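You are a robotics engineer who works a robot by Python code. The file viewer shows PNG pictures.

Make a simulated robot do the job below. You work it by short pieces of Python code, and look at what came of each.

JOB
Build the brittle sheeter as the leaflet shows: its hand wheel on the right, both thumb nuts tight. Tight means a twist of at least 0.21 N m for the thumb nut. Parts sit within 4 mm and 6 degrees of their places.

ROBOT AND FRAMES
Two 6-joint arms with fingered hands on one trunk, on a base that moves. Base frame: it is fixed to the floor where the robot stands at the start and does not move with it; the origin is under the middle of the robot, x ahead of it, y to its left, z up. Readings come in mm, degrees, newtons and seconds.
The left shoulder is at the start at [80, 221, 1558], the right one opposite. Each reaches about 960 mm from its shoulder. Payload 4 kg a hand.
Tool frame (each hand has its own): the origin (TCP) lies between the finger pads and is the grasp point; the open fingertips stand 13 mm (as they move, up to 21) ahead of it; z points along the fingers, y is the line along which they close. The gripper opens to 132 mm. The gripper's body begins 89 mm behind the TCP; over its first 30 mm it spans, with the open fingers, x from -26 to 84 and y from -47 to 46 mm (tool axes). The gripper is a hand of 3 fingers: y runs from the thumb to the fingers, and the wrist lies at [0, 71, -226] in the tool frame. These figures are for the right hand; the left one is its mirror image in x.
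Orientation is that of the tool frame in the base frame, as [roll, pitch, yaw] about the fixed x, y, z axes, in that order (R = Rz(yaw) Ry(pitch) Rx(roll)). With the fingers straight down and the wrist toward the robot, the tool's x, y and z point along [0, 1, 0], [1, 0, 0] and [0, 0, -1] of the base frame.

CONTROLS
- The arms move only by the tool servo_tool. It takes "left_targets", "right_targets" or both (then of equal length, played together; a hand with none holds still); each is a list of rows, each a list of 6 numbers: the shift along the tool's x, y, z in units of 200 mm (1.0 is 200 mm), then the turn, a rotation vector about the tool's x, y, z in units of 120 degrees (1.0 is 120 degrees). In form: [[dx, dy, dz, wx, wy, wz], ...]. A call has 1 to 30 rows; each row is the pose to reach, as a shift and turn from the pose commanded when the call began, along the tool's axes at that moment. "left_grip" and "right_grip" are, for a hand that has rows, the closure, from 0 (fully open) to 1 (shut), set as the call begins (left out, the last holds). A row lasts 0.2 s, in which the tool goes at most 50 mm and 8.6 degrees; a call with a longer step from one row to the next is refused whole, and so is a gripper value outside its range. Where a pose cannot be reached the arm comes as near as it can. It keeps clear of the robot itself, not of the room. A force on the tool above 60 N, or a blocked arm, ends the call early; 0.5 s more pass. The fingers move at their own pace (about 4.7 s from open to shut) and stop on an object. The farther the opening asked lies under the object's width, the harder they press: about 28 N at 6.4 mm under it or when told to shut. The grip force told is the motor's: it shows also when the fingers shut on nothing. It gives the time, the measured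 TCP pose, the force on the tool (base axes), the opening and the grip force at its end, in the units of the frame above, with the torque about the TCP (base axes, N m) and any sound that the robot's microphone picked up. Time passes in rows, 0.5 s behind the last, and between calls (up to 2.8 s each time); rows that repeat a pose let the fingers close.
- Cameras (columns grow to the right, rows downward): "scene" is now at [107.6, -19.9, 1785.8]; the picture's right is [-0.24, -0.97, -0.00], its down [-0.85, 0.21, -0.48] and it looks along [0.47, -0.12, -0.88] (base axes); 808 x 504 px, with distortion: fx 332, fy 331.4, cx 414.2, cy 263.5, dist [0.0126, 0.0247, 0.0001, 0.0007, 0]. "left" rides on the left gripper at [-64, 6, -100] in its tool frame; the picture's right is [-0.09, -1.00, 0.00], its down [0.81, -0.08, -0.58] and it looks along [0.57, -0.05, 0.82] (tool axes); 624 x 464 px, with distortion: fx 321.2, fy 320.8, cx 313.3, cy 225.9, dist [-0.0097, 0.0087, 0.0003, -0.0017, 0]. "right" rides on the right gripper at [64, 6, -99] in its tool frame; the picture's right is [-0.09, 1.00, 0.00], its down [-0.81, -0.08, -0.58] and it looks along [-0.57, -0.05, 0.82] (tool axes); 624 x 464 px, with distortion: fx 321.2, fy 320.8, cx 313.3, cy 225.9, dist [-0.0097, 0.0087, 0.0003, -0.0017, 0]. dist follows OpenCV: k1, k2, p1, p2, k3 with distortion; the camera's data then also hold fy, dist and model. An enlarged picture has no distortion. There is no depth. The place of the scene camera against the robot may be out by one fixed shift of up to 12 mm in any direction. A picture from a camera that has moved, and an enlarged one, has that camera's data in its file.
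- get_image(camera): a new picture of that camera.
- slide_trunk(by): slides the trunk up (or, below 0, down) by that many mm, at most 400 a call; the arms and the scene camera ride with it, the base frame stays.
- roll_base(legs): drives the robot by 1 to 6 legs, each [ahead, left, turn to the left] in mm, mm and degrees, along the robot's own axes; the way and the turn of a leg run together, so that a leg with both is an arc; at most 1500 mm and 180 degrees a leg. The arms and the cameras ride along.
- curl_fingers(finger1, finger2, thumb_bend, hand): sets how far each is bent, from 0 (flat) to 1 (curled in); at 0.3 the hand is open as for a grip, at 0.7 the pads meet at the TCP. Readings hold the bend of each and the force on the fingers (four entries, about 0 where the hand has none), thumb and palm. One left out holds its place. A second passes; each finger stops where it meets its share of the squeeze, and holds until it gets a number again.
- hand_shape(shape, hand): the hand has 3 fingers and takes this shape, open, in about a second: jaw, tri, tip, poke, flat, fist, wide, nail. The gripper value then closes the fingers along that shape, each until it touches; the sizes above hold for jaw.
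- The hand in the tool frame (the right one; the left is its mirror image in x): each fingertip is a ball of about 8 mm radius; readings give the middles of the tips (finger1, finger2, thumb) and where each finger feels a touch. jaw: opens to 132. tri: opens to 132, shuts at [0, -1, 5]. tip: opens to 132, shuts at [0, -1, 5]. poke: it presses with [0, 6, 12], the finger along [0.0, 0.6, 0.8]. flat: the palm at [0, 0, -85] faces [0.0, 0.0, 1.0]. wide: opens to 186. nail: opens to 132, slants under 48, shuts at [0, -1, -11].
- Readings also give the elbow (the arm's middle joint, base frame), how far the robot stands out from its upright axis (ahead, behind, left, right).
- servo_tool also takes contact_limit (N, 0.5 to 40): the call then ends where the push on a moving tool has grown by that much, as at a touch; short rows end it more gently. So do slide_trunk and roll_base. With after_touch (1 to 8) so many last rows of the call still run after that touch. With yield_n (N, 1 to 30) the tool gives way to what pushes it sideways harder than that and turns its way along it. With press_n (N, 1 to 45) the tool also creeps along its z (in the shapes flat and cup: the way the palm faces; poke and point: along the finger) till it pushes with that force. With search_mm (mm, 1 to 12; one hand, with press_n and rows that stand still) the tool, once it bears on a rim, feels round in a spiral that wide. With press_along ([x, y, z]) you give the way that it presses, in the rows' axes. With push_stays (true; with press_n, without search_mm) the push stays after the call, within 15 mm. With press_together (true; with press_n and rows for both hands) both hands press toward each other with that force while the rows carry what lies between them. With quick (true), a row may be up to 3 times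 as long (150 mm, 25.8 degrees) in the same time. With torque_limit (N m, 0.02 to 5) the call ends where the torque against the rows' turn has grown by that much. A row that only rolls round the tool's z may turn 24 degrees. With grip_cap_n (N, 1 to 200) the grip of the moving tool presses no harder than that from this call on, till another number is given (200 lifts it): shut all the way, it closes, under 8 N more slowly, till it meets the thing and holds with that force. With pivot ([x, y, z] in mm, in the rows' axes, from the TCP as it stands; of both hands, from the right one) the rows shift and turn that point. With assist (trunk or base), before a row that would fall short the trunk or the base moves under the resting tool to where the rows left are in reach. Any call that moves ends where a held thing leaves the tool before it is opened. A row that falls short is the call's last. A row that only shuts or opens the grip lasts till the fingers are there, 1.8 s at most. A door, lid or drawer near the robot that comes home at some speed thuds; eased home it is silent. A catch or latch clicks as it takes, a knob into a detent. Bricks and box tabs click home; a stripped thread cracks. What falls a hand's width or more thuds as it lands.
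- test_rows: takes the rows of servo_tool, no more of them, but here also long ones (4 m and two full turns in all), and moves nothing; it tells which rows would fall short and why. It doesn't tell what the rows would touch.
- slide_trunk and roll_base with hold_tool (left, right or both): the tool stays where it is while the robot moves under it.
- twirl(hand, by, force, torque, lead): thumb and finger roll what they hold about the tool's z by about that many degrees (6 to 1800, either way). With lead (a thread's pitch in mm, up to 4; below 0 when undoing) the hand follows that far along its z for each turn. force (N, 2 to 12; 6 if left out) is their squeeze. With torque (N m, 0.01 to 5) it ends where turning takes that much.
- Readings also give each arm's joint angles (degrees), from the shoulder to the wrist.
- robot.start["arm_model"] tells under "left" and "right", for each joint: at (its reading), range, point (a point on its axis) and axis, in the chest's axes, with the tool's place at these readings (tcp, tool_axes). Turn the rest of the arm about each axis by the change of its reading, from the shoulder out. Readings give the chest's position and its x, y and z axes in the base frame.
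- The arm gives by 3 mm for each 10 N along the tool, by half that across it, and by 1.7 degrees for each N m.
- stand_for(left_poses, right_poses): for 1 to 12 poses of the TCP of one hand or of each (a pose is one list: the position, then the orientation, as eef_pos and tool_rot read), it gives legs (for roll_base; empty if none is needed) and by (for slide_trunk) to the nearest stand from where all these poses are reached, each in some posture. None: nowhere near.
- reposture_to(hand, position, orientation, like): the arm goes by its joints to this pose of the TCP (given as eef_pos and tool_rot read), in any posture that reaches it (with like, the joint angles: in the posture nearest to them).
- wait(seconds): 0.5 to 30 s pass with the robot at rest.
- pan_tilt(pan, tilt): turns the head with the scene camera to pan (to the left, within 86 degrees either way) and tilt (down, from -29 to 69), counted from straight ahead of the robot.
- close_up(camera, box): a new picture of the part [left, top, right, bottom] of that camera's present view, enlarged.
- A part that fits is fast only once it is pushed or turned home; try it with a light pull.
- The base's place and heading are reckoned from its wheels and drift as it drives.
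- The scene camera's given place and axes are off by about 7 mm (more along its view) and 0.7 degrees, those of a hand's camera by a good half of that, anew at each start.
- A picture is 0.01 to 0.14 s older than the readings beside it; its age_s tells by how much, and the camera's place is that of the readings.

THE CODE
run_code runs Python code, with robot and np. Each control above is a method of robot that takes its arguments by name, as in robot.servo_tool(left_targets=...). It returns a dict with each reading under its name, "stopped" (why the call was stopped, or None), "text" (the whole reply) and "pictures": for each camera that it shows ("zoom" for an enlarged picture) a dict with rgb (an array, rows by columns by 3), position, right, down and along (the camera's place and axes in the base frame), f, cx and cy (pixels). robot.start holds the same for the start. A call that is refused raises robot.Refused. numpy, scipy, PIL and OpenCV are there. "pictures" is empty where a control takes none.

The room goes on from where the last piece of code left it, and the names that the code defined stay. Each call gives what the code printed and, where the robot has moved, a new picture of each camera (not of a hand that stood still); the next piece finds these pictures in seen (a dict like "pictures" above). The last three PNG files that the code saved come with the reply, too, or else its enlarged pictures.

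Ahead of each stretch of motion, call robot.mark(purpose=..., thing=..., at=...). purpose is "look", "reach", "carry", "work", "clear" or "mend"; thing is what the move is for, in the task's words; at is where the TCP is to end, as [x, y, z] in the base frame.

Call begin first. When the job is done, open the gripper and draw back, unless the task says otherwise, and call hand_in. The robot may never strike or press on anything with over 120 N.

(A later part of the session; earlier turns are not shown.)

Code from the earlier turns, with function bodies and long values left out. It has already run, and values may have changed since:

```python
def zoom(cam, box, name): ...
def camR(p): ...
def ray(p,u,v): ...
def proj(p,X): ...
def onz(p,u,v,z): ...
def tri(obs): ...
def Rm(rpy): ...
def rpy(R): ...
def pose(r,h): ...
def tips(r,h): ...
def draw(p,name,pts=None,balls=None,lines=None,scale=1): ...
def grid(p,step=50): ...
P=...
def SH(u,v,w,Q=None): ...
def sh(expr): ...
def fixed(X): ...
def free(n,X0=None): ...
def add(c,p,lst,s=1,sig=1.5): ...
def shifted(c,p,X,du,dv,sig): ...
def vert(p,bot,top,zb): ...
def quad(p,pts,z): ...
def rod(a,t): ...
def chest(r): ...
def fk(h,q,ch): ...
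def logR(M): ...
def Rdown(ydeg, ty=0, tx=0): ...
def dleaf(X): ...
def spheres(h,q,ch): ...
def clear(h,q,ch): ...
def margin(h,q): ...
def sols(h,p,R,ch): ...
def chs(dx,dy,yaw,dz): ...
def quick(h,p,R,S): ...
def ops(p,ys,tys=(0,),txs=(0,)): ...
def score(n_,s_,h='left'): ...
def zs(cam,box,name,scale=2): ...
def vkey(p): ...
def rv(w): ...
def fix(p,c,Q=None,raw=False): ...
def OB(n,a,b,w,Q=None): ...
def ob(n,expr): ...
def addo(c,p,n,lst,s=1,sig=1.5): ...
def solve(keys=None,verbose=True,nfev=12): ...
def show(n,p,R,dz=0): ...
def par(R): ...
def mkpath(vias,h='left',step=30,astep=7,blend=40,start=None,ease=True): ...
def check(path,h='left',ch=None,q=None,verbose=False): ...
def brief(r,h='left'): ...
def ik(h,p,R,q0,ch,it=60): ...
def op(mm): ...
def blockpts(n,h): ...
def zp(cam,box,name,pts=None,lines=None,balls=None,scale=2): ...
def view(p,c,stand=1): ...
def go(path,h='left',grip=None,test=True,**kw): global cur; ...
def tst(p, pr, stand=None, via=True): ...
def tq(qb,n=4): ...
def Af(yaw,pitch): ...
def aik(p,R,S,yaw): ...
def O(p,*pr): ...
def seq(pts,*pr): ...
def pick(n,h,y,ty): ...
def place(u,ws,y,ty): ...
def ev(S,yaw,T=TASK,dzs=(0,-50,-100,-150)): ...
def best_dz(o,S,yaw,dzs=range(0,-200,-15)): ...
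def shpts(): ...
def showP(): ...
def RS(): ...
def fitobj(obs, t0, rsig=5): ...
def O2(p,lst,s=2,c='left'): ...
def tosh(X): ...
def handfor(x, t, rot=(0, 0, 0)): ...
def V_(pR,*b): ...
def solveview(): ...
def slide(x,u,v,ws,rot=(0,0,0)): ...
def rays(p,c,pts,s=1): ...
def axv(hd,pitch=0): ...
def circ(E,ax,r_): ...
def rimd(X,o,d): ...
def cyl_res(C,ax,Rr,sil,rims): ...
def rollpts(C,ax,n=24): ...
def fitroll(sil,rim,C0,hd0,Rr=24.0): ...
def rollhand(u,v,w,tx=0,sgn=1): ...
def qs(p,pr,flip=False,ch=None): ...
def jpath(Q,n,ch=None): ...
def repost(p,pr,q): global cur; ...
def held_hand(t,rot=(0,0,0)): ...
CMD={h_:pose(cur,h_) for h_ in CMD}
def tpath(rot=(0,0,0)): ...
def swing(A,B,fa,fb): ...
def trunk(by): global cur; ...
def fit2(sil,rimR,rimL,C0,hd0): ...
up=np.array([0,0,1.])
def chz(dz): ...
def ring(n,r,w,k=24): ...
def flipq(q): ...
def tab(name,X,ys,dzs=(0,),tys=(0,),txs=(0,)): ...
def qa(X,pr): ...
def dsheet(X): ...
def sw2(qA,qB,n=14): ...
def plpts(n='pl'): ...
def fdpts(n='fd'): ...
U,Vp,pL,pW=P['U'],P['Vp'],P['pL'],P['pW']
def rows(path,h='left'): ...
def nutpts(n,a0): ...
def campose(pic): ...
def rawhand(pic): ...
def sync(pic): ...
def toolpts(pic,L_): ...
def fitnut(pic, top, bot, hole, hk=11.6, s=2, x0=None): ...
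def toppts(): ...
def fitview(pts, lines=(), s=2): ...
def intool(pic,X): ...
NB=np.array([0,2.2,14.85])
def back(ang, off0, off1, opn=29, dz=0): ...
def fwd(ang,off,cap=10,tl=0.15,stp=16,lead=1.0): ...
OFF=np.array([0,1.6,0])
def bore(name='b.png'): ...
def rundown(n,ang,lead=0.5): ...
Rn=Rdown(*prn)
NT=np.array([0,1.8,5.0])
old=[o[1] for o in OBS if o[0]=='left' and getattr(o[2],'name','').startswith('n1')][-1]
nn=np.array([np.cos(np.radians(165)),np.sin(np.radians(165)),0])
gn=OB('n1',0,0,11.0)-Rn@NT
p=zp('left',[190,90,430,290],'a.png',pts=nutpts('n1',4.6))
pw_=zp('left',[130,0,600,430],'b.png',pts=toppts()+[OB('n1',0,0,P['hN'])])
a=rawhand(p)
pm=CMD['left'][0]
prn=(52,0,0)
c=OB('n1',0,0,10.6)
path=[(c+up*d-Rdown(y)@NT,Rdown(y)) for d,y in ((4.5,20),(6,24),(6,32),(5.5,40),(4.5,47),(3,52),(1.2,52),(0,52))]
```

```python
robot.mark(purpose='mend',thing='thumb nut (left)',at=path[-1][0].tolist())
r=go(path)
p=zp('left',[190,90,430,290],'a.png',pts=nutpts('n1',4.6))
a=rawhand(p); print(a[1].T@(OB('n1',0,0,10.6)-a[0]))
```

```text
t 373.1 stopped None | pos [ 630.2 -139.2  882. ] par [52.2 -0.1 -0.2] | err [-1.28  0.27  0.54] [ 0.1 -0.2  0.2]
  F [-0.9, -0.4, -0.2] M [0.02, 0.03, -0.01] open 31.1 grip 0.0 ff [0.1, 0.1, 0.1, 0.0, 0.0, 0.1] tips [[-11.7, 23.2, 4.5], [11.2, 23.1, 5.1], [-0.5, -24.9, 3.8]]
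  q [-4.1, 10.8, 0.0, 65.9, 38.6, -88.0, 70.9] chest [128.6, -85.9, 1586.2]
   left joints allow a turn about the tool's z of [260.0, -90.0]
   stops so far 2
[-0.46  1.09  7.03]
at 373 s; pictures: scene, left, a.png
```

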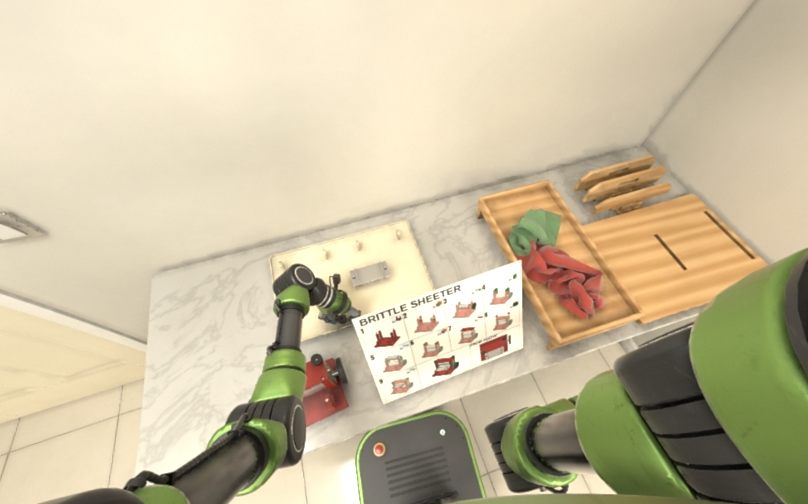

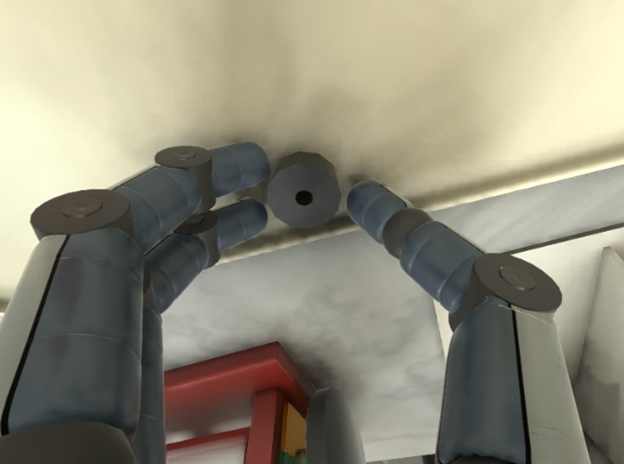

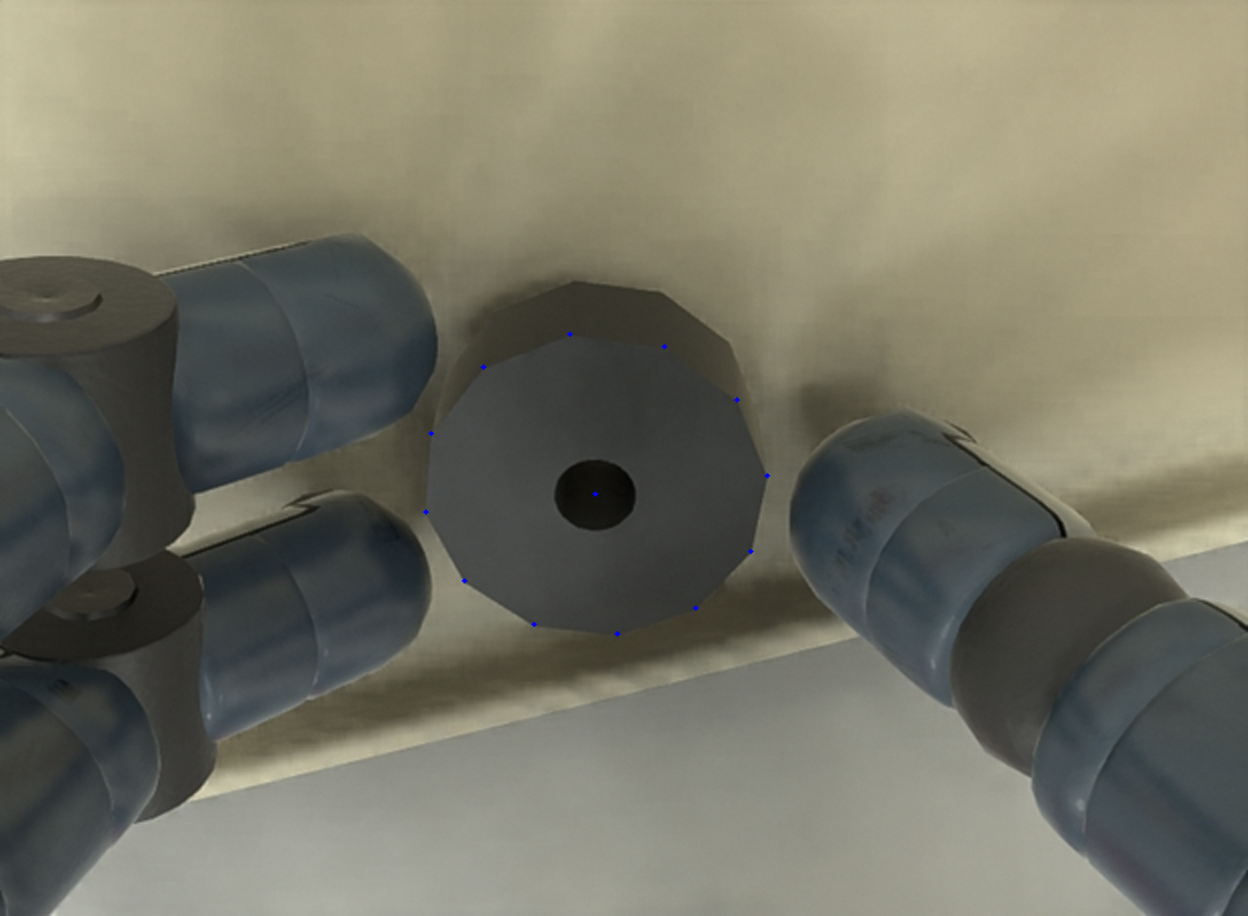

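```python
p0,R0=CMD['left']; p0=p0+R0@np.array([-0.4,-0.8,2.1])
robot.mark(purpose='reach',thing='thumb nut (left)',at=p0.tolist())
r=go([(p0,R0)]*4,grip=1.0,grip_cap_n=10,test=False)
p=zp('left',[190,90,430,290],'a.png',pts=nutpts('n1',4.6))
prs=(271,0,0); Rs=Rdown(*prs); gs=SH(-U,-Vp,146)-Rs@NB
p0,R0=CMD['left']
path=mkpath([(p0+[0,0,28],(46,0,-1),16),([665,-50,940],(-10,0,-22),50),([610,70,1010],(-55,0,-30),50),(gs+[40,0,20],(-80,0,-10),30),(gs+[0,0,8],prs)],step=32,astep=8.3)
q=check(path,verbose=True)
print([tosh(a).round(0).tolist() for a,_ in path[-10:]])
print(robot.test_rows(left_targets=rows(path+[(gs-up*12,Rs)]+[(SH(-U,-Vp,134)-Rdown(y)@NB,Rdown(y)) for y in (278,200,196,192)]))['text'])
```

```text
t 374.4 stopped None | pos [ 630.4 -139.1  878.4] par [52.1 -0.3 -0.3] | err [-0.52  1.16 -1.12] [ 0.02 -0.36  0.04]
  F [-0.1, 0.1, 1.2] M [0.01, 0.01, -0.01] open 19.9 grip 10.2 ff [4.3, 4.7, 0.0, 0.0, 8.8, 0.1] tips [[-11.7, 18.2, 4.4], [12.3, 17.3, 5.1], [0.0, -17.7, 2.6]]
  q [-4.2, 11.0, 0.0, 65.2, 38.6, -87.5, 70.6] chest [128.6, -85.9, 1586.2]
   left_mean force [-0.04, 0.26, 0.82]
   left_touch [[-6.5, 14.0, 4.9], [8.5, 12.3, 4.9], [-1.2, -11.2, 4.3]]
   right_mean force [0.07, 0.08, -0.16]
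   left joints allow a turn about the tool's z of [260.0, -90.0]
   stops so far 2
0 [ 631. -140.  892.] [49. -0. -1.] [ -5.  12.  66.  38. -90.  70.] e=0.0 cl=76
1 [ 632. -135.  908.] [43. -0. -2.] [ -5.  11.  70.  35. -96.  68.] e=0.0 cl=78
2 [ 637. -123.  913.] [36.  0. -5.] [  -5.   11.   71.   31. -100.   62.] e=0.0 cl=79
3 [ 642. -111.  918.] [28.  0. -8.] [  -5.   11.   73.   26. -103.   55.] e=0.0 cl=80
4 [646. -99. 922.] [ 21.   0. -10.] [  -5.   10.   76.   21. -106.   48.] e=0.0 cl=81
5 [651. -87. 926.] [ 13.   0. -13.] [  -5.    8.   78.   17. -107.   40.] e=0.0 cl=83
6 [655. -75. 931.] [  6.   0. -16.] [  -4.    6.   81.   12. -108.   31.] e=0.0 cl=88
7 [659. -63. 936.] [ -2.   0. -19.] [  -3.    4.   85.    8. -109.   22.] e=0.0 cl=94
8 [659. -47. 943.] [-10.   0. -21.] [  -1.    2.   89.    4. -109.   12.] e=0.0 cl=106
9 [655. -30. 952.] [-17.   0. -23.] [   2.   -1.   93.    0. -109.    1.] e=0.0 cl=108
10 [646.  -9. 964.] [-25.   0. -25.] [   5.   -4.   99.   -3. -109.  -11.] e=0.1 cl=110
11 [637.  12. 976.] [-33.   0. -26.] [   9.   -7.  103.   -6. -109.  -23.] e=0.1 cl=124
12 [627.  33. 989.] [-41.   0. -28.] [  14.   -9.  107.   -7. -108.  -36.] e=0.1 cl=148
13 [ 616.   54. 1001.] [-49.   0. -28.] [  18.  -11.  111.   -9. -108.  -50.] e=0.1 cl=176
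14 [ 601.   71. 1012.] [-57.   0. -27.] [  21.  -12.  114.  -12. -109.  -61.] e=0.0 cl=200
15 [ 583.   83. 1022.] [-64.   0. -23.] [  21.  -13.  116.  -17. -111.  -70.] e=0.0 cl=216
16 [ 565.   92. 1030.] [-70.   0. -18.] [  19.  -14.  119.  -23. -112.  -77.] e=0.0 cl=216
17 [ 546.  100. 1038.] [-77.   0. -13.] [  17.  -16.  122.  -28. -112.  -83.] e=0.0 cl=213
18 [ 525.  105. 1039.] [-82.  -0.  -7.] [  13.  -19.  124.  -34. -111.  -86.] e=0.0 cl=208
19 [ 506.  105. 1034.] [-87.   0.  -2.] [   8.  -22.  124.  -39. -110.  -85.] e=0.0 cl=189
20 [ 497.  105. 1031.] [-89.   0.   0.] [   5.  -23.  125.  -41. -109.  -85.] e=0.0 cl=178
rows 21 ik_err 0.1 leaflet 76 limit 3.1 maxdq 13
[[-1.0, 131.0, 114.0], [-20.0, 117.0, 126.0], [-39.0, 103.0, 138.0], [-53.0, 86.0, 150.0], [-62.0, 66.0, 160.0], [-68.0, 47.0, 168.0], [-73.0, 27.0, 176.0], [-74.0, 5.0, 177.0], [-72.0, -13.0, 172.0], [-70.0, -23.0, 169.0]]
left hand would fall short: row 25, 26 (row 25: the arm would meet the robot's body; short by 1.0 mm and 4.0 degrees; no clear posture reaches the last pose from here; it does with the base 71.0 mm ahead and 71.0 to the left; it does with the tool turned by [3.0, -15.0, 0.0] degrees about the base axes; with assist the robot looks for a place from which the rows are in reach)
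left fingertips at the last pose, as now bent (base frame): [[479.0, 112.0, 1007.0], [485.0, 89.0, 1007.0], [517.0, 108.0, 1009.0]]
at 374 s; pictures: scene, left, a.png
```

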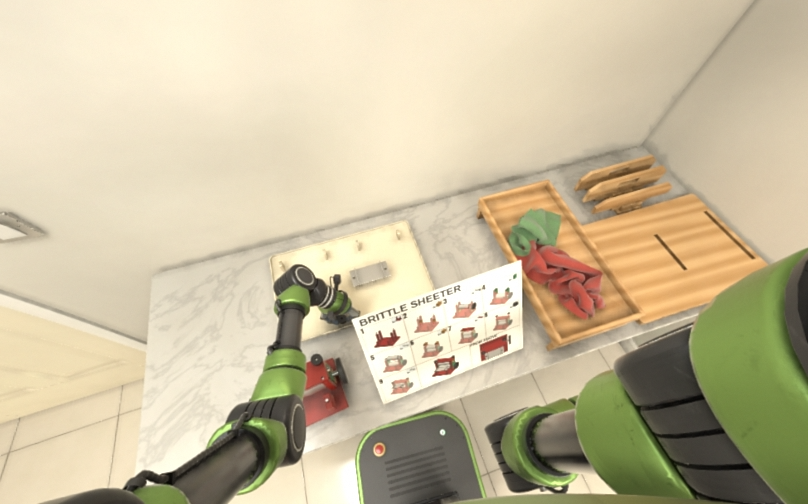

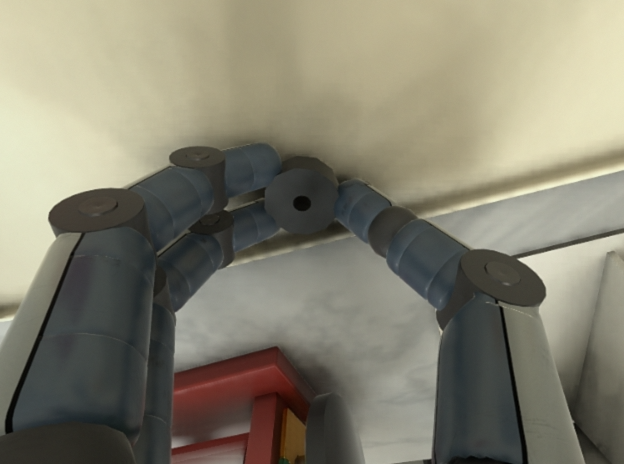

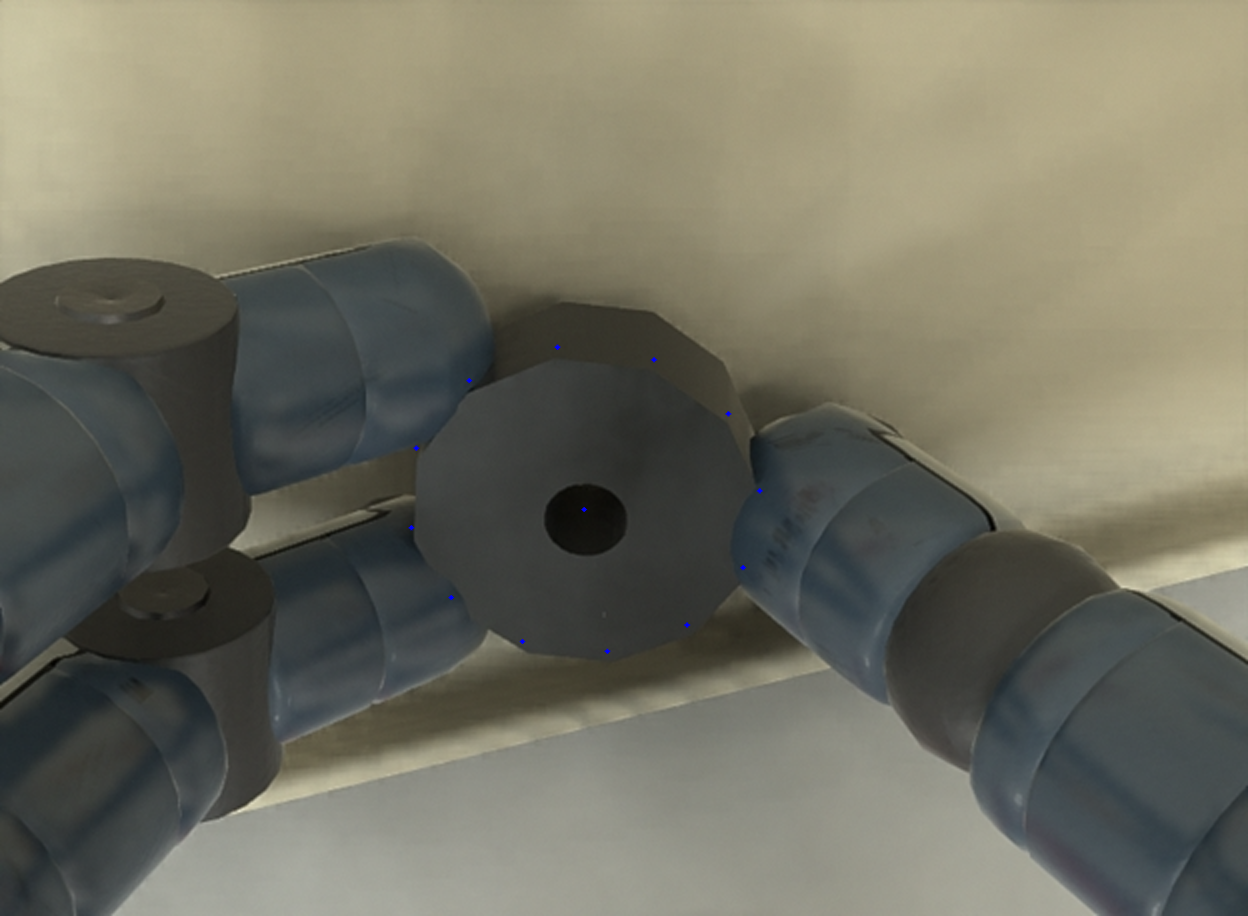

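```python
robot.mark(purpose='carry',thing='thumb nut (left)',at=(gs-up*8).tolist())
r=go(path)
def TP(a,b,w=134): return SH(a-0.67,b+0.8,w)
def toppts(): return [SH(a*U,b*Vp,P['Hs'] if a*b>0 else P['Hp']) for a in(-1,1) for b in(-1,1)]+[TP(a*pL,b*pW) for a in(-1,1) for b in(-1,1)]+[SH(a*P['Bu'],P[v],P['hb']) for a in(-1,1) for v in('Bb','Bf')]+[SH(a*P['Us'],P['Vs'],P['Hsp']) for a in(-1,1)]
p=zp('left',[190,90,430,290],'a.png',pts=toppts())
pw_=zp('left',[0,0,460,340],'b.png',pts=toppts())
ps=zp('scene',[235,360,335,430],'c.png',pts=toppts(),scale=1.2)
```

```text
t 379.2 stopped None | pos [ 495.7  105.3 1030.9] par [-88.9   0.1   0.2] | err [-0.99 -0.12 -0.41] [ 0.2 -0.1  0.1]
  F [0.4, 0.4, 0.2] M [0.0, -0.01, 0.0] open 20.3 grip 10.0 ff [4.8, 4.8, 0.1, 0.0, 9.3, 0.0] tips [[-11.7, 18.2, 4.4], [12.3, 17.3, 5.1], [0.0, -17.7, 2.6]]
  q [4.7, -23.9, 0.0, 125.0, -40.9, -109.0, -84.5] chest [128.0, -86.2, 1586.7]
   left_touch [[-7.2, 14.4, 4.0], [7.9, 12.0, 5.3], [-1.7, -11.1, 3.9]]
   left joints allow a turn about the tool's z of [60.0, -10.0]
   stops so far 2
at 379 s; pictures: scene, left, a.png, b.png, c.png
```

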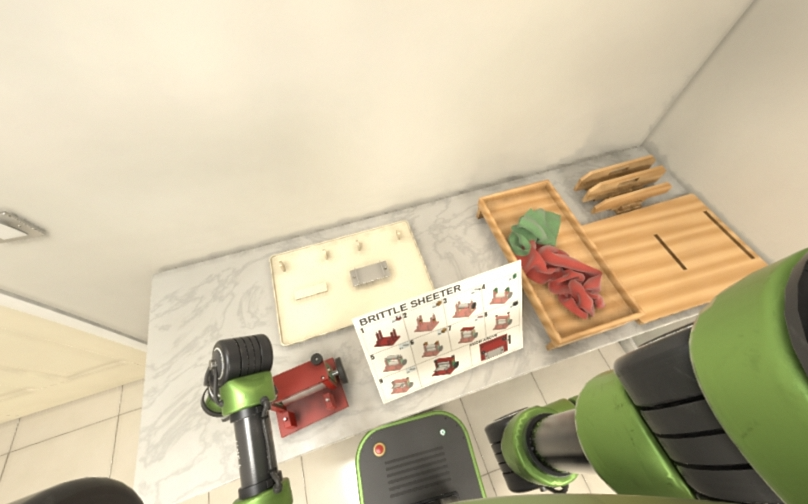

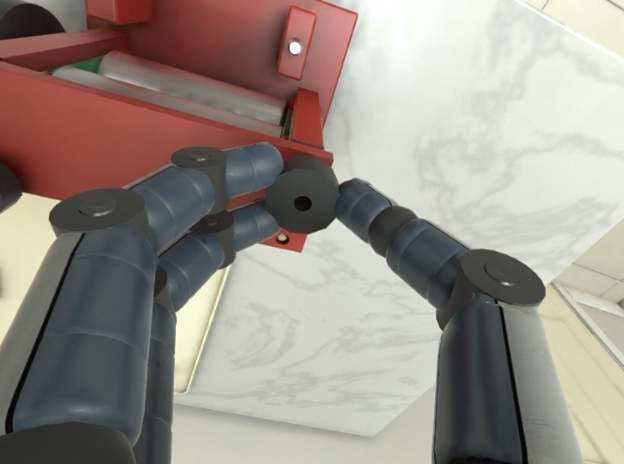

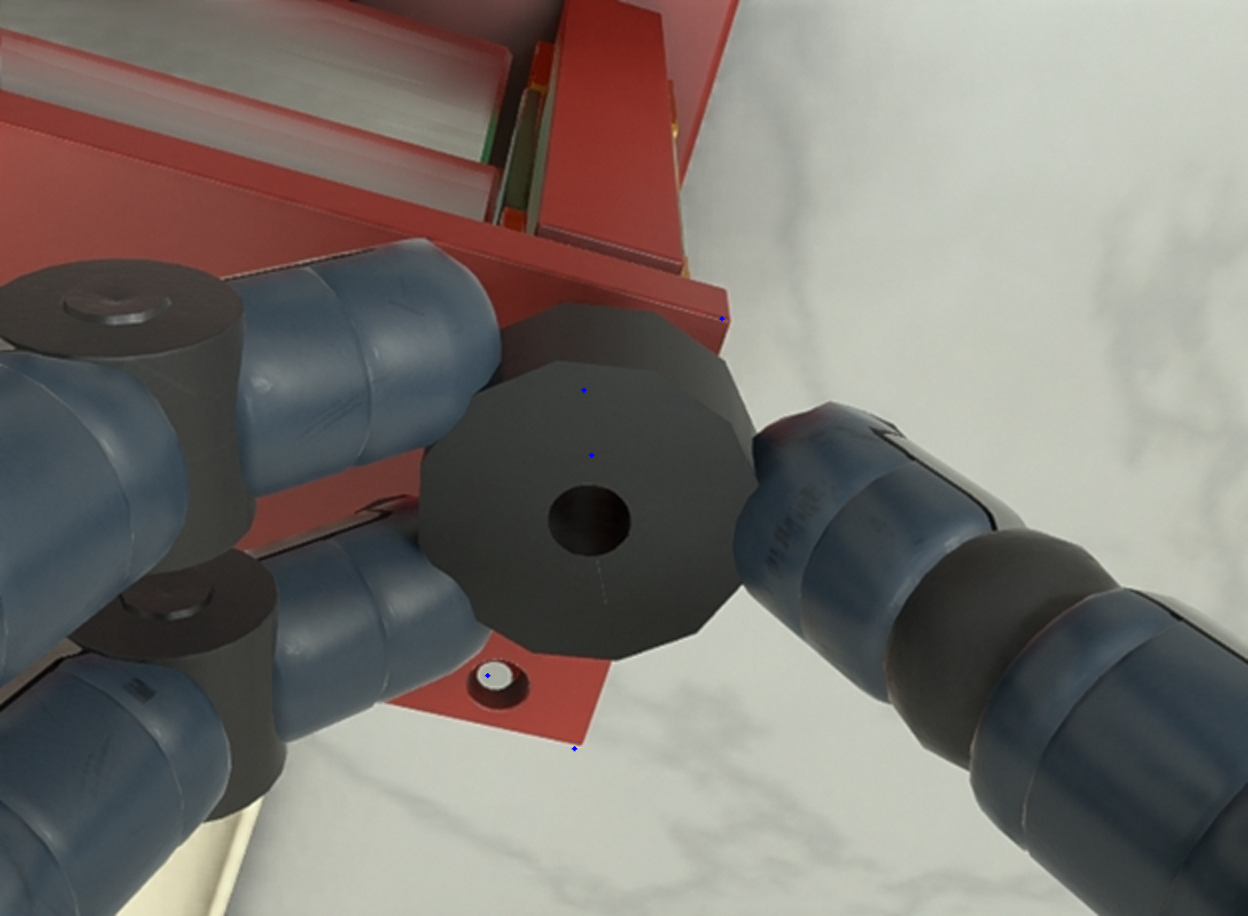

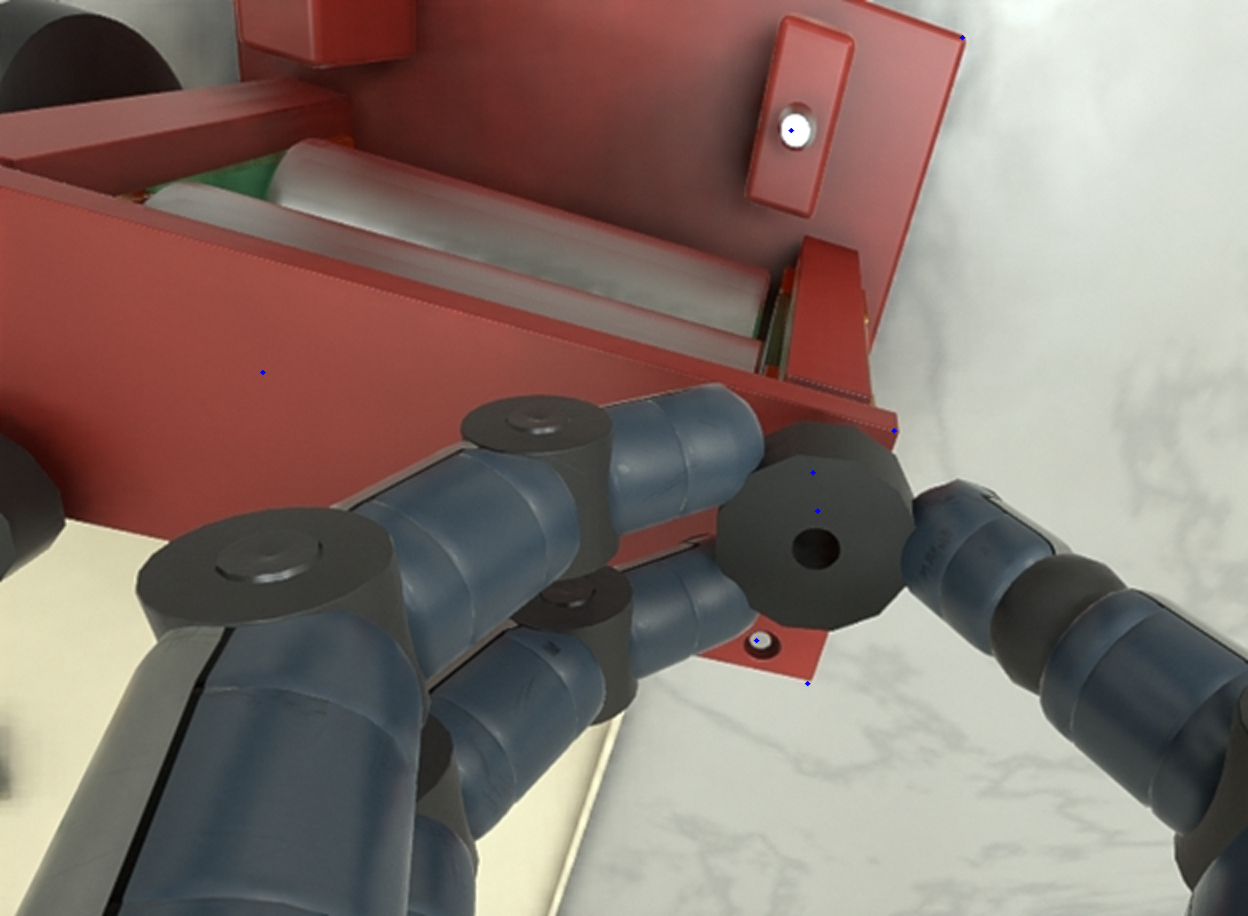

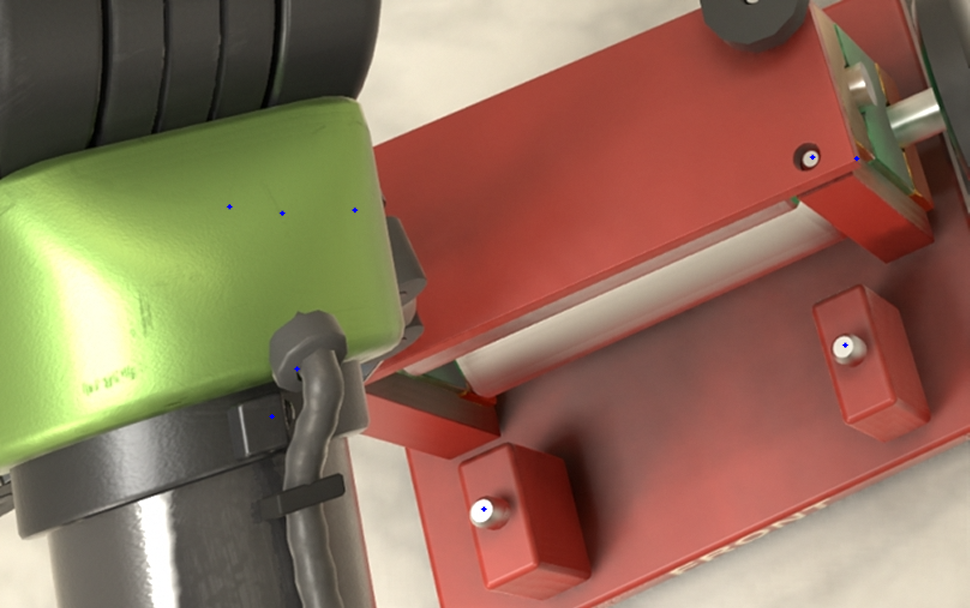

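```python
fitview([(p,SH(-U,Vp,P['Hp']),494,675,0.7),(p,TP(-pL,pW),582,746,1.2),(p,TP(-pL,-pW),731,321,1.2),(pw_,SH(-P['Us'],P['Vs'],P['Hsp']),795,130.5,0.7),(pw_,SH(-P['Bu'],P['Bf'],P['hb']),967,38,1)],
        [(pw_,TP(-pL,-pW),TP(0,-pW),0,186,1),(pw_,TP(-pL,pW),TP(0,pW),66,519,1)])
xn=fitnut(p,{0:(559,360),1:(657,371),2:(731,424),5:(697,633),6:(617,661),7:(530,652),10:(421,460),11:(473,394)},{0:(562,303),1:(653,311),2:(724,360)},(589.5,520.5),hk=11.2)
NB=xn[:3]+rv([xn[3]-0.5,xn[4],0])@np.array([0,0,15.3])
print('stud in tool',intool(p,SH(-U,-Vp,146)),'NB',NB,par(CMD['left'][1]),tosh(CMD['left'][0]))
# the small post's top face, for the feed table
for w in (65,66,67): print(w,[tosh(onz(fix(pw_,'left'),u/2,v/2,SH(0,0,w)[2]))[:2].round(1).tolist() for u,v in [(782,12),(858,35),(812,221),(744,199)]])
```

```text
view [-0.13 -0.85  0.32 -0.07 -0.05  0.09] sd [0.27 0.17 0.36 0.12 0.12 0.1 ] res [ 0.3 -0.4 -0.5  0.6 -0.4 -0.8  0.7  0.2 -0.3  0.   0.   1.1]
nut in tool [  0.25   1.44  -1.08   0.07   0.27 -13.7 ] sd [0.22 0.05 0.41 0.56 0.51 0.28] rms 0.55
stud in tool [ 0.76  1.58 23.38] NB [ 0.32  1.55 14.22] [-88.81   0.14   0.13] [-69.33 -23.52 169.38]
65 [[-44.3, -77.8], [-59.7, -78.4], [-59.8, -42.6], [-44.4, -42.8]]
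66 [[-44.4, -77.8], [-59.7, -78.4], [-59.8, -42.8], [-44.5, -43.0]]
67 [[-44.4, -77.8], [-59.7, -78.4], [-59.8, -43.0], [-44.5, -43.2]]
at 379 s; pictures: none, as the robot has not moved
```

```python
Rs=Rdown(272,0,0); gs=SH(-U,-Vp,146)-Rs@NB
path=[(gs+up*d,Rs) for d in (6.5,3.5,1,-1,-3,-5,-6.5,-8,-9,-10)]
r=go(path,contact_limit=3)
p=zp('left',[190,90,430,290],'a.png',pts=toppts())
pw_=zp('left',[0,0,460,340],'b.png',pts=toppts()); pd=bore('c.png')
print(tosh(rawhand(p)[0]))
```

```text
t 381.7 stopped stopped in row 10 (left hand): the force on the tool changed by as much as was asked; the commanded pose now lies on the row's line, as far along as the tool got | pos [ 496.3  105.7 1014.5] par [-88.4  -0.3  -0.2] | err [-0.06  0.94  1.82] [-0.21  0.29 -0.4 ]
  F [-1.2, -0.7, -2.2] M [0.0, -0.03, -0.01] open 20.3 grip 9.9 ff [5.5, 4.8, 0.0, 0.0, 8.5, 0.0] tips [[-11.7, 18.2, 4.4], [12.3, 17.3, 5.1], [0.0, -17.7, 2.6]]
  q [5.3, -23.6, 0.0, 122.1, -39.8, -107.2, -82.9] chest [127.8, -86.5, 1586.6]
   left_touch [[-7.2, 13.4, 5.4], [7.6, 11.7, 6.0], [-0.7, -11.0, 4.1]]
   left joints allow a turn about the tool's z of [70.0, -10.0]
   stops so far 2
   stopped in row 10 (left hand) the force on the tool changed by as much as was asked; the commanded pose now lies on the row's line, as far along as the tool got
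[-68.81 -22.32 151.69]
at 382 s; pictures: scene, left, a.png, b.png, c.png
```

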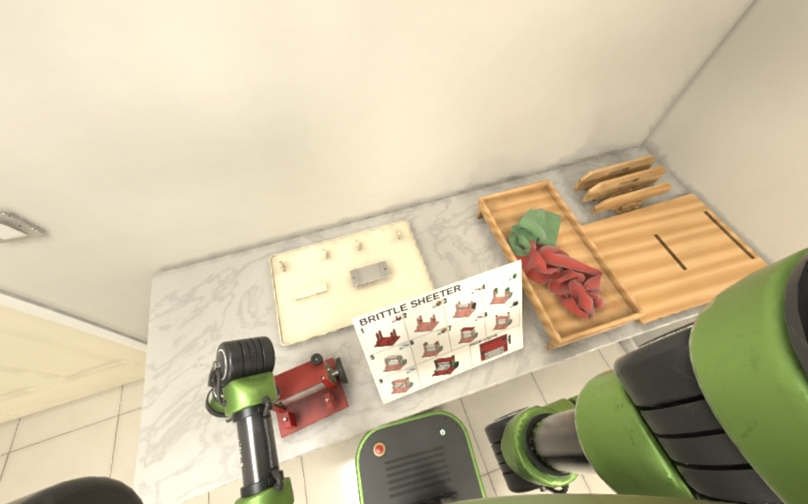

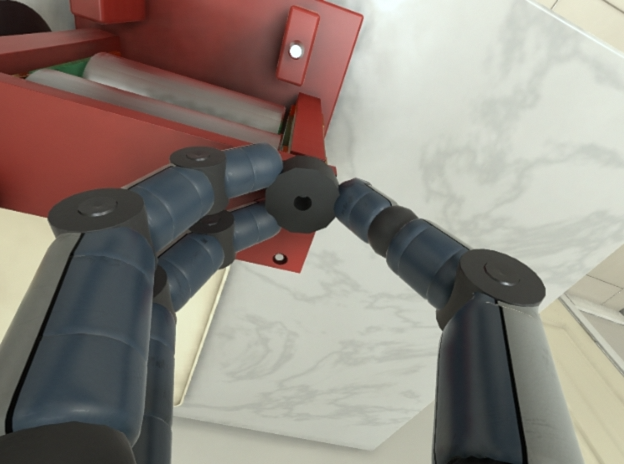

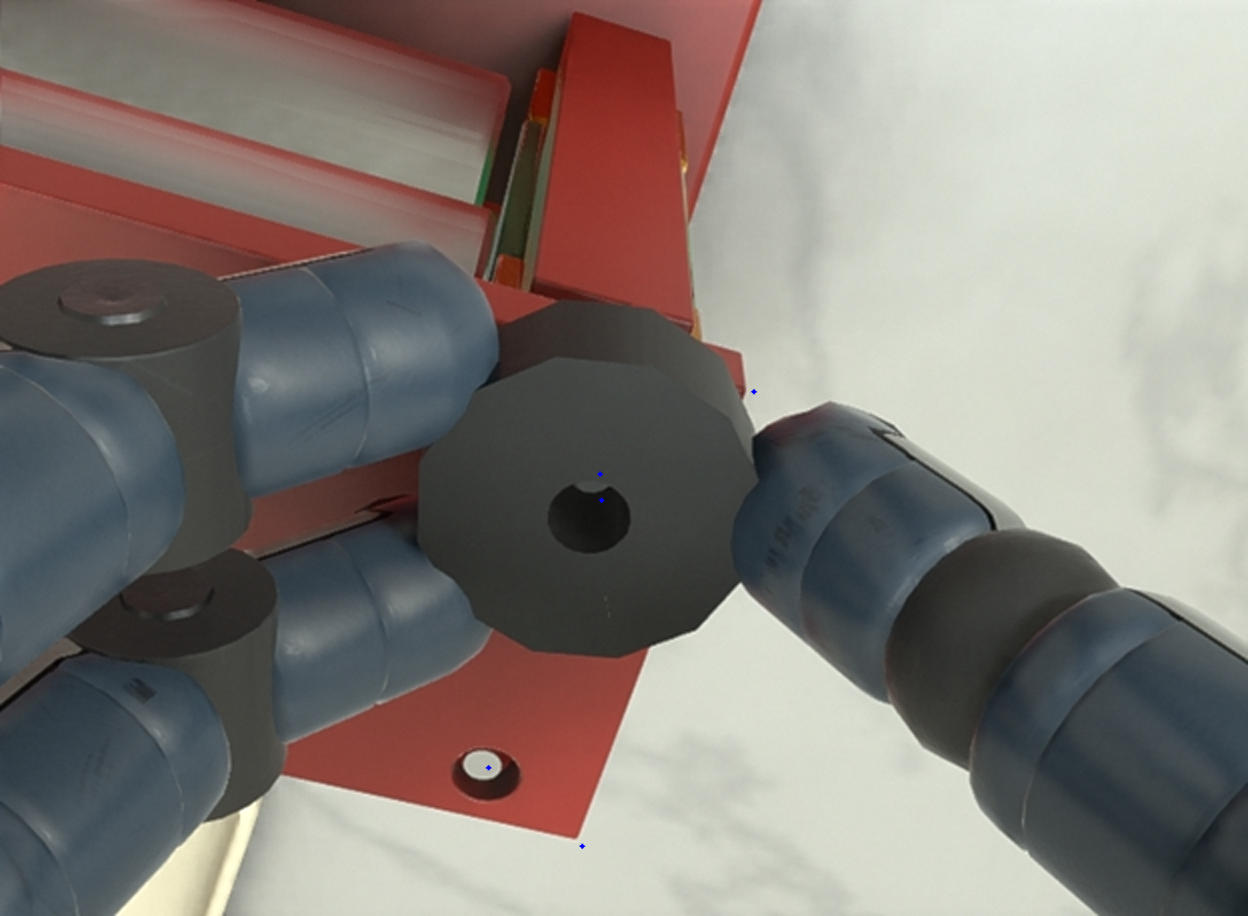

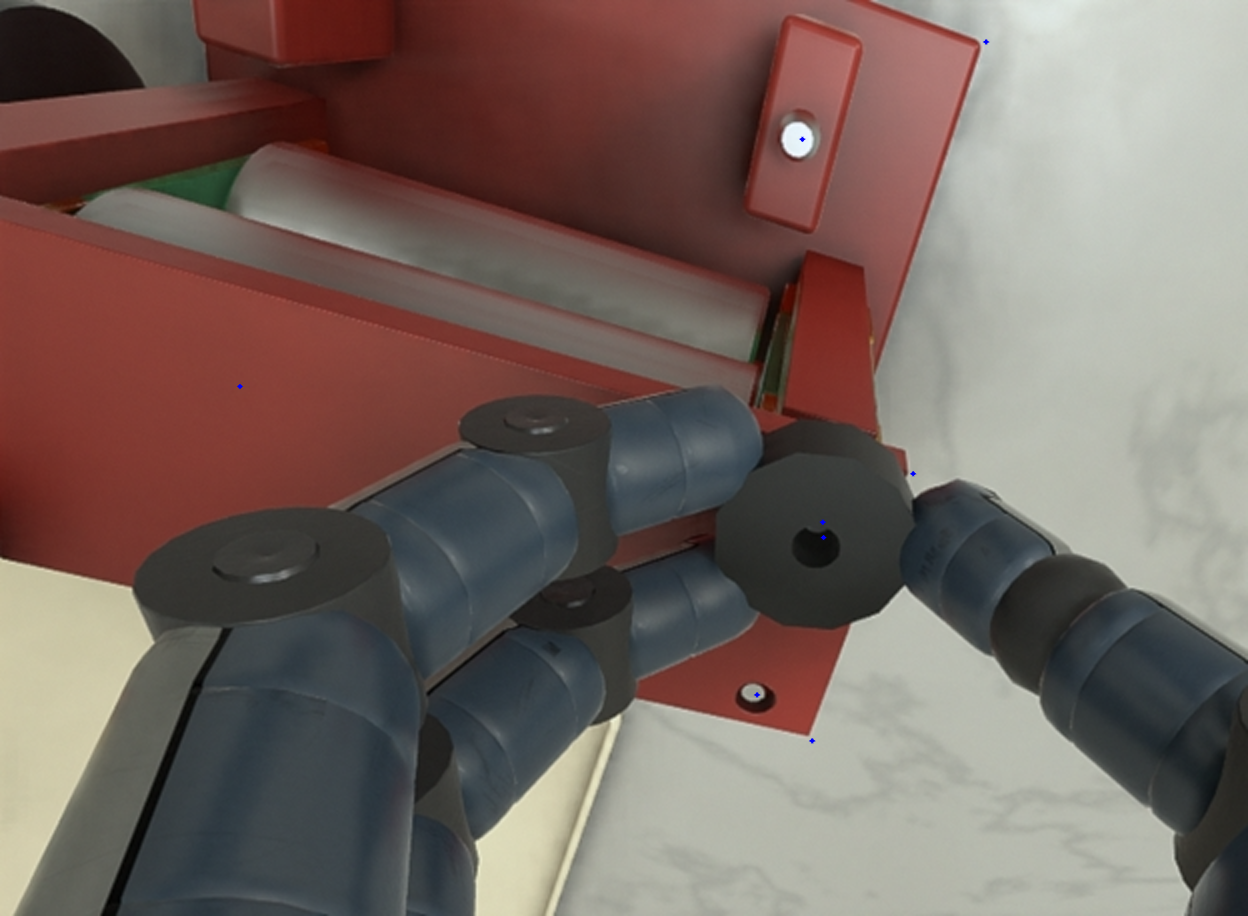

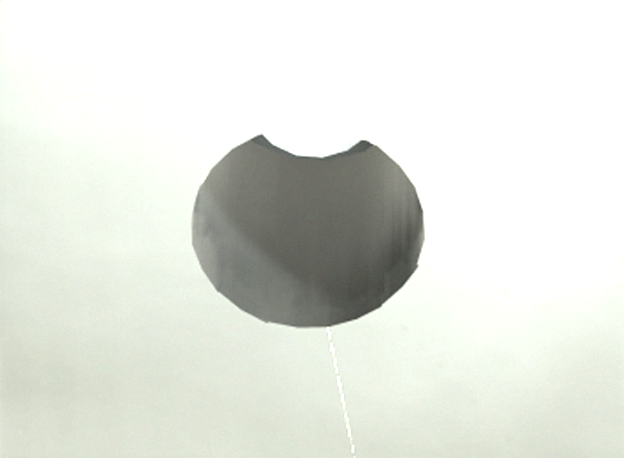

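```python
fitview([(p,SH(-U,Vp,P['Hp']),482,765,0.7),(p,TP(-pL,pW),578,839,1.2),(p,TP(-pL,-pW),747,390,1.5),(pw_,SH(-P['Us'],P['Vs'],P['Hsp']),798,139.5,0.7),(pw_,SH(-P['Bu'],P['Bf'],P['hb']),983,42,1)],
        [(pw_,TP(-pL,-pW),TP(0,-pW),0,217,1),(pw_,TP(-pL,pW),TP(0,pW),0,557,1)])
print('stud in tool',intool(p,SH(-U,-Vp,146)),par(CMD['left'][1]),tosh(CMD['left'][0]))
p0,R0=CMD['left']; off=np.array([0.1,1.4,0]); c=p0+R0@off
path=[(c-R0@rv([0,0,7.7*i])@off-up*(0.5*min(1,i/2)+0.2*i/9),R0@rv([0,0,7.7*i])) for i in range(1,10)]
robot.mark(purpose='work',thing='thumb nut (left)',at=(p0-up*3).tolist())
r=go(path,torque_limit=0.15)
r=back(75,off,OFF)
p=zp('left',[190,90,430,290],'a.png',pts=toppts()); pd=bore('b.png')
```

```text
view [-0.18  0.61  0.79 -0.05  0.02  0.11] sd [0.24 0.14 0.31 0.12 0.12 0.1 ] res [ 0.3 -1.2 -1.   1.1 -0.3 -0.4  1.1 -0.3  0.2  0.3  0.7  1.3]
stud in tool [-0.08  1.36  6.48] [-88.27  -0.27  -0.33] [-69.38 -22.59 152.47]
t 384.0 stopped None | pos [ 498.2  104.3 1014.1] par [-157.6    0.4    0. ] | err [ 0.01  0.44 -0.13] [-0.04 -0.42 -0.03]
  F [0.3, -3.3, 1.8] M [-0.06, 0.0, 0.01] open 20.4 grip 10.2 ff [3.8, 7.4, 0.0, 0.0, 8.7, 0.1] tips [[-11.9, 16.6, 4.2], [11.7, 15.8, 5.4], [0.0, -17.7, 2.6]]
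  q [14.5, -35.9, 0.0, 128.7, -20.6, -57.9, -146.4] chest [126.7, -87.6, 1586.6]
   left_touch [[-7.0, 14.6, 3.7], [7.8, 12.4, 4.8], [-0.9, -11.4, 3.8]]
   left joints allow a turn about the tool's z of [0.0, -80.0]
   stops so far 2
t 386.3 stopped None | pos [ 496.9  105.5 1015.2] par [-82.5   0.2  -0.1] | err [0.17 0.55 1.01] [ 0.27 -0.35  0.08]
  F [-0.2, -0.7, 0.5] M [-0.05, 0.0, 0.0] open 29.5 grip 0.1 ff [0.1, 0.0, 0.0, 0.1, 0.0, 0.0] tips [[-12.2, 22.0, 5.5], [12.7, 22.3, 5.5], [-0.1, -23.5, 3.7]]
  q [6.0, -22.9, 0.0, 121.6, -39.5, -110.4, -78.7] chest [128.2, -85.0, 1586.7]
   left joints allow a turn about the tool's z of [70.0, 0.0]
   stops so far 2
at 386 s; pictures: scene, left, a.png, b.png
```

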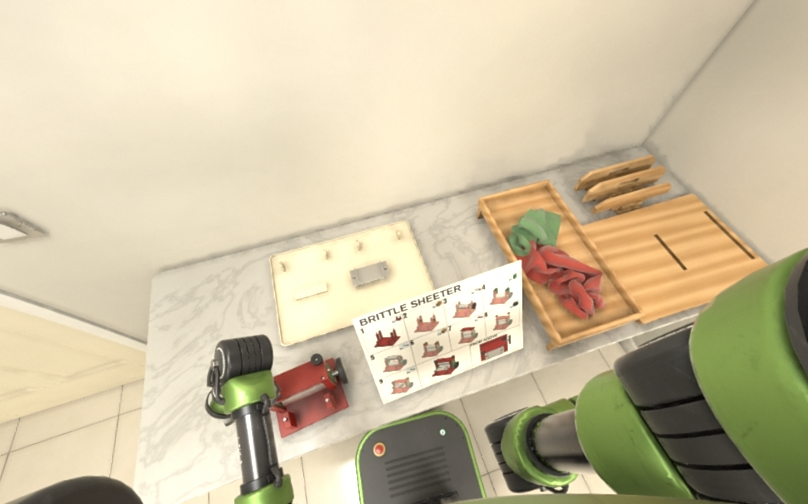

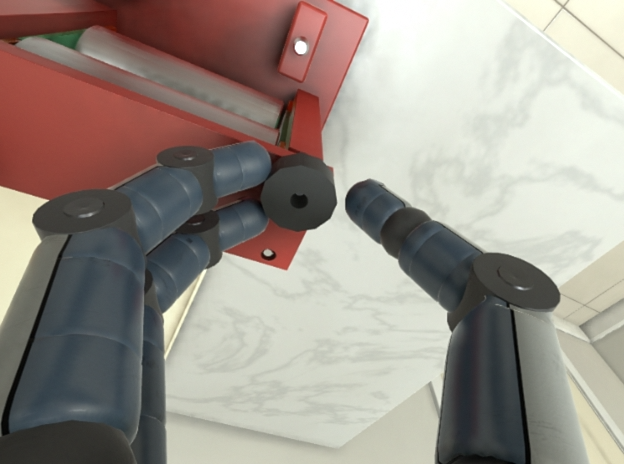

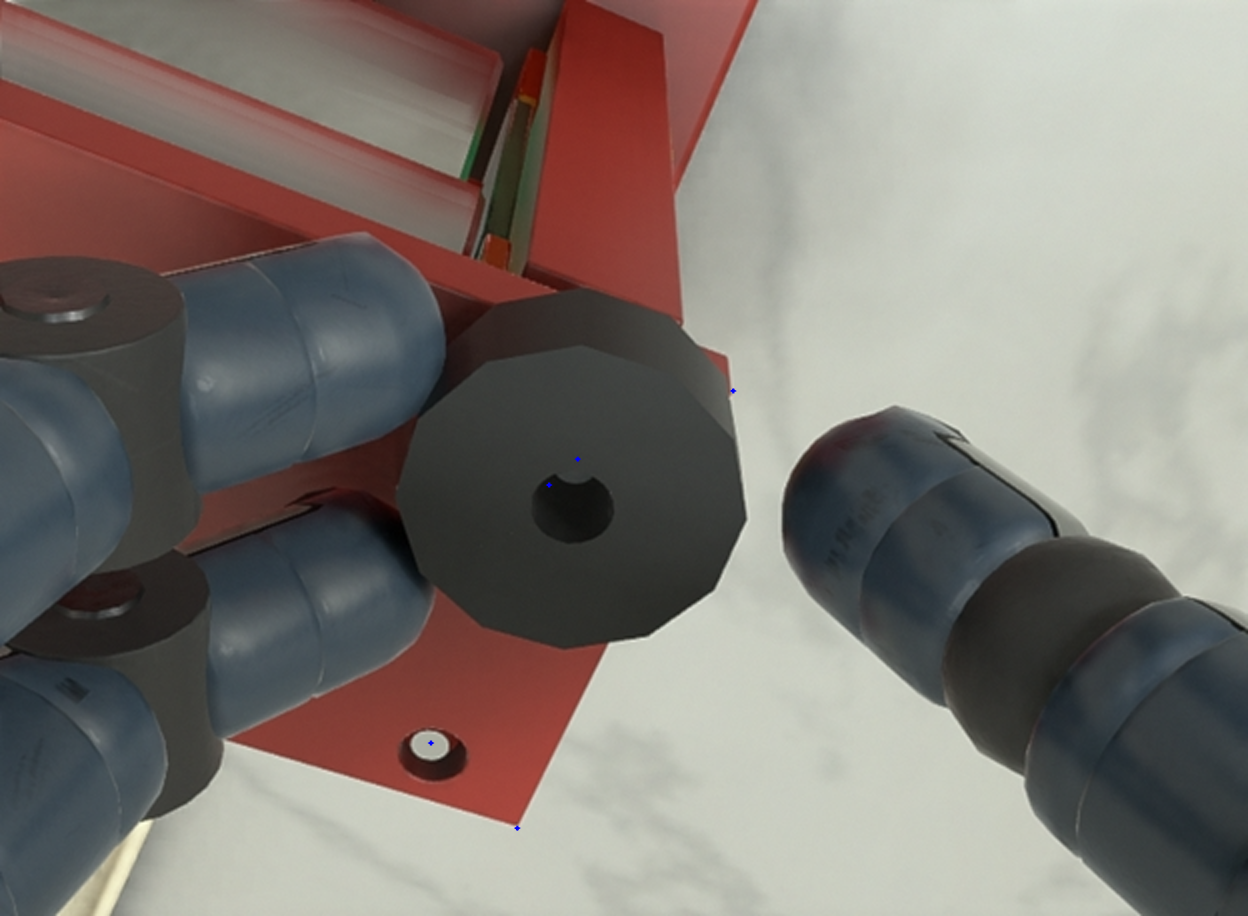

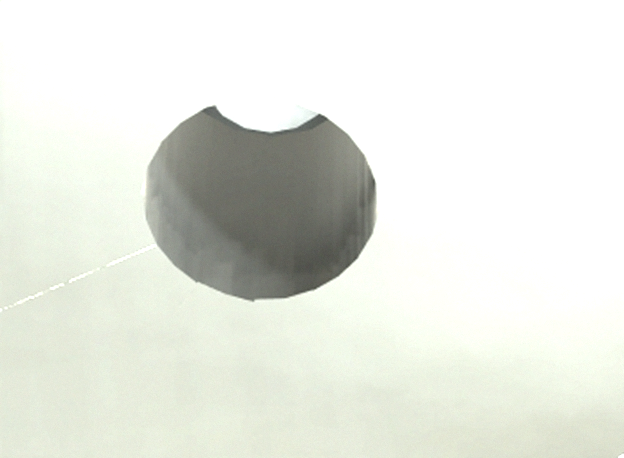

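```python
def fwd(ang,off,cap=10,tl=0.15,stp=16,lead=1.0,shift=(0,0,0)):
    p0,R0=CMD['left']; p0=p0+R0@np.array(shift,float); c=p0+R0@off; n=int(np.ceil(ang/stp)); path=[(p0,R0)]*(2 if not any(shift) else 4)
    for i in range(1,n+1):
        a=ang*i/n; R=R0@rv([0,0,a]); path.append((c-R@off+R0[:,2]*lead*a/360,R))
    return go(path,grip=1.0,grip_cap_n=cap,torque_limit=tl,test=False)
r=fwd(75,OFF,shift=(-0.2,1.2,0))
if not r['stopped']: r=rundown(9,75,lead=0.8)
p=zp('left',[190,90,430,290],'a.png',pts=toppts()); pd=bore('b.png')
```

```text
t 388.6 stopped None | pos [ 498.2  104.3 1013.3] par [-157.6   -0.2   -0.1] | err [-0.23  1.38 -0.99] [ 0.41  0.13 -0.04]
  F [-0.5, -0.6, -0.3] M [0.01, 0.03, 0.03] open 18.7 grip 9.9 ff [4.6, 4.6, 0.0, 0.0, 9.2, 0.0] tips [[-12.3, 16.9, 5.1], [12.0, 18.4, 5.3], [0.0, -18.4, 4.4]]
  q [13.6, -35.7, 0.0, 128.7, -21.5, -58.7, -145.5] chest [127.5, -85.0, 1585.4]
   left_touch [[-8.4, 11.8, 5.0], [7.0, 13.7, 4.9], [0.2, -10.9, 3.5]]
   left joints allow a turn about the tool's z of [0.0, -80.0]
   stops so far 2
0 393.7 None y [-157.5    0.1   -0.2] pos [-69.1 -20.5 150.4] F [0.5, 0.5, -0.3] M [0.0, 0.05, 0.03] ff [4.6, 4.3, 0.1, 0.1, 8.7, 0.0] []
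1 398.6 None y [-157.5    0.1   -0.3] pos [-68.7 -20.8 152.1] F [0.8, -0.8, -0.7] M [0.0, 0.0, 0.04] ff [4.1, 5.3, 0.0, 0.0, 9.9, 0.0] []
2 403.5 None y [-157.6    0.1   -0.3] pos [-66.7 -20.8 150.4] F [0.0, 0.9, 0.7] M [0.0, 0.01, 0.06] ff [3.4, 4.1, 0.0, 0.0, 7.5, 0.0] []
3 408.6 None y [-157.5   -0.1   -0.2] pos [-68.9 -22.  150.4] F [-0.6, 1.5, 0.4] M [0.01, 0.03, 0.03] ff [5.4, 3.5, 0.0, 0.0, 8.4, 0.0] []
4 413.5 None y [-157.5    0.    -0.2] pos [-69.5 -20.7 149.9] F [1.2, 0.1, 0.1] M [-0.05, 0.03, 0.05] ff [4.1, 4.5, 0.0, 0.0, 10.1, 0.0] []
5 418.7 None y [-157.6    0.    -0.1] pos [-70.1 -20.9 150.2] F [-1.1, 1.5, -0.2] M [0.0, 0.03, 0.04] ff [5.0, 5.3, 0.1, 0.0, 10.0, 0.1] []
6 423.8 None y [-157.4   -0.2    0. ] pos [-67.8 -20.9 149.5] F [0.5, 0.6, 0.1] M [-0.01, -0.01, 0.03] ff [4.7, 4.2, 0.0, 0.0, 8.3, 0.1] []
7 428.9 None y [-157.6    0.    -0.1] pos [-69.  -20.8 150. ] F [1.7, -0.4, -0.6] M [-0.01, 0.02, 0.04] ff [3.9, 4.4, 0.1, 0.0, 10.3, 0.0] []
8 433.8 None y [-157.6    0.    -0.1] pos [-69.  -20.6 149.2] F [0.5, 2.3, -0.4] M [0.02, 0.01, 0.03] ff [4.4, 4.8, 0.1, 0.0, 10.8, 0.0] []
at 434 s; pictures: scene, left, a.png, b.png
```

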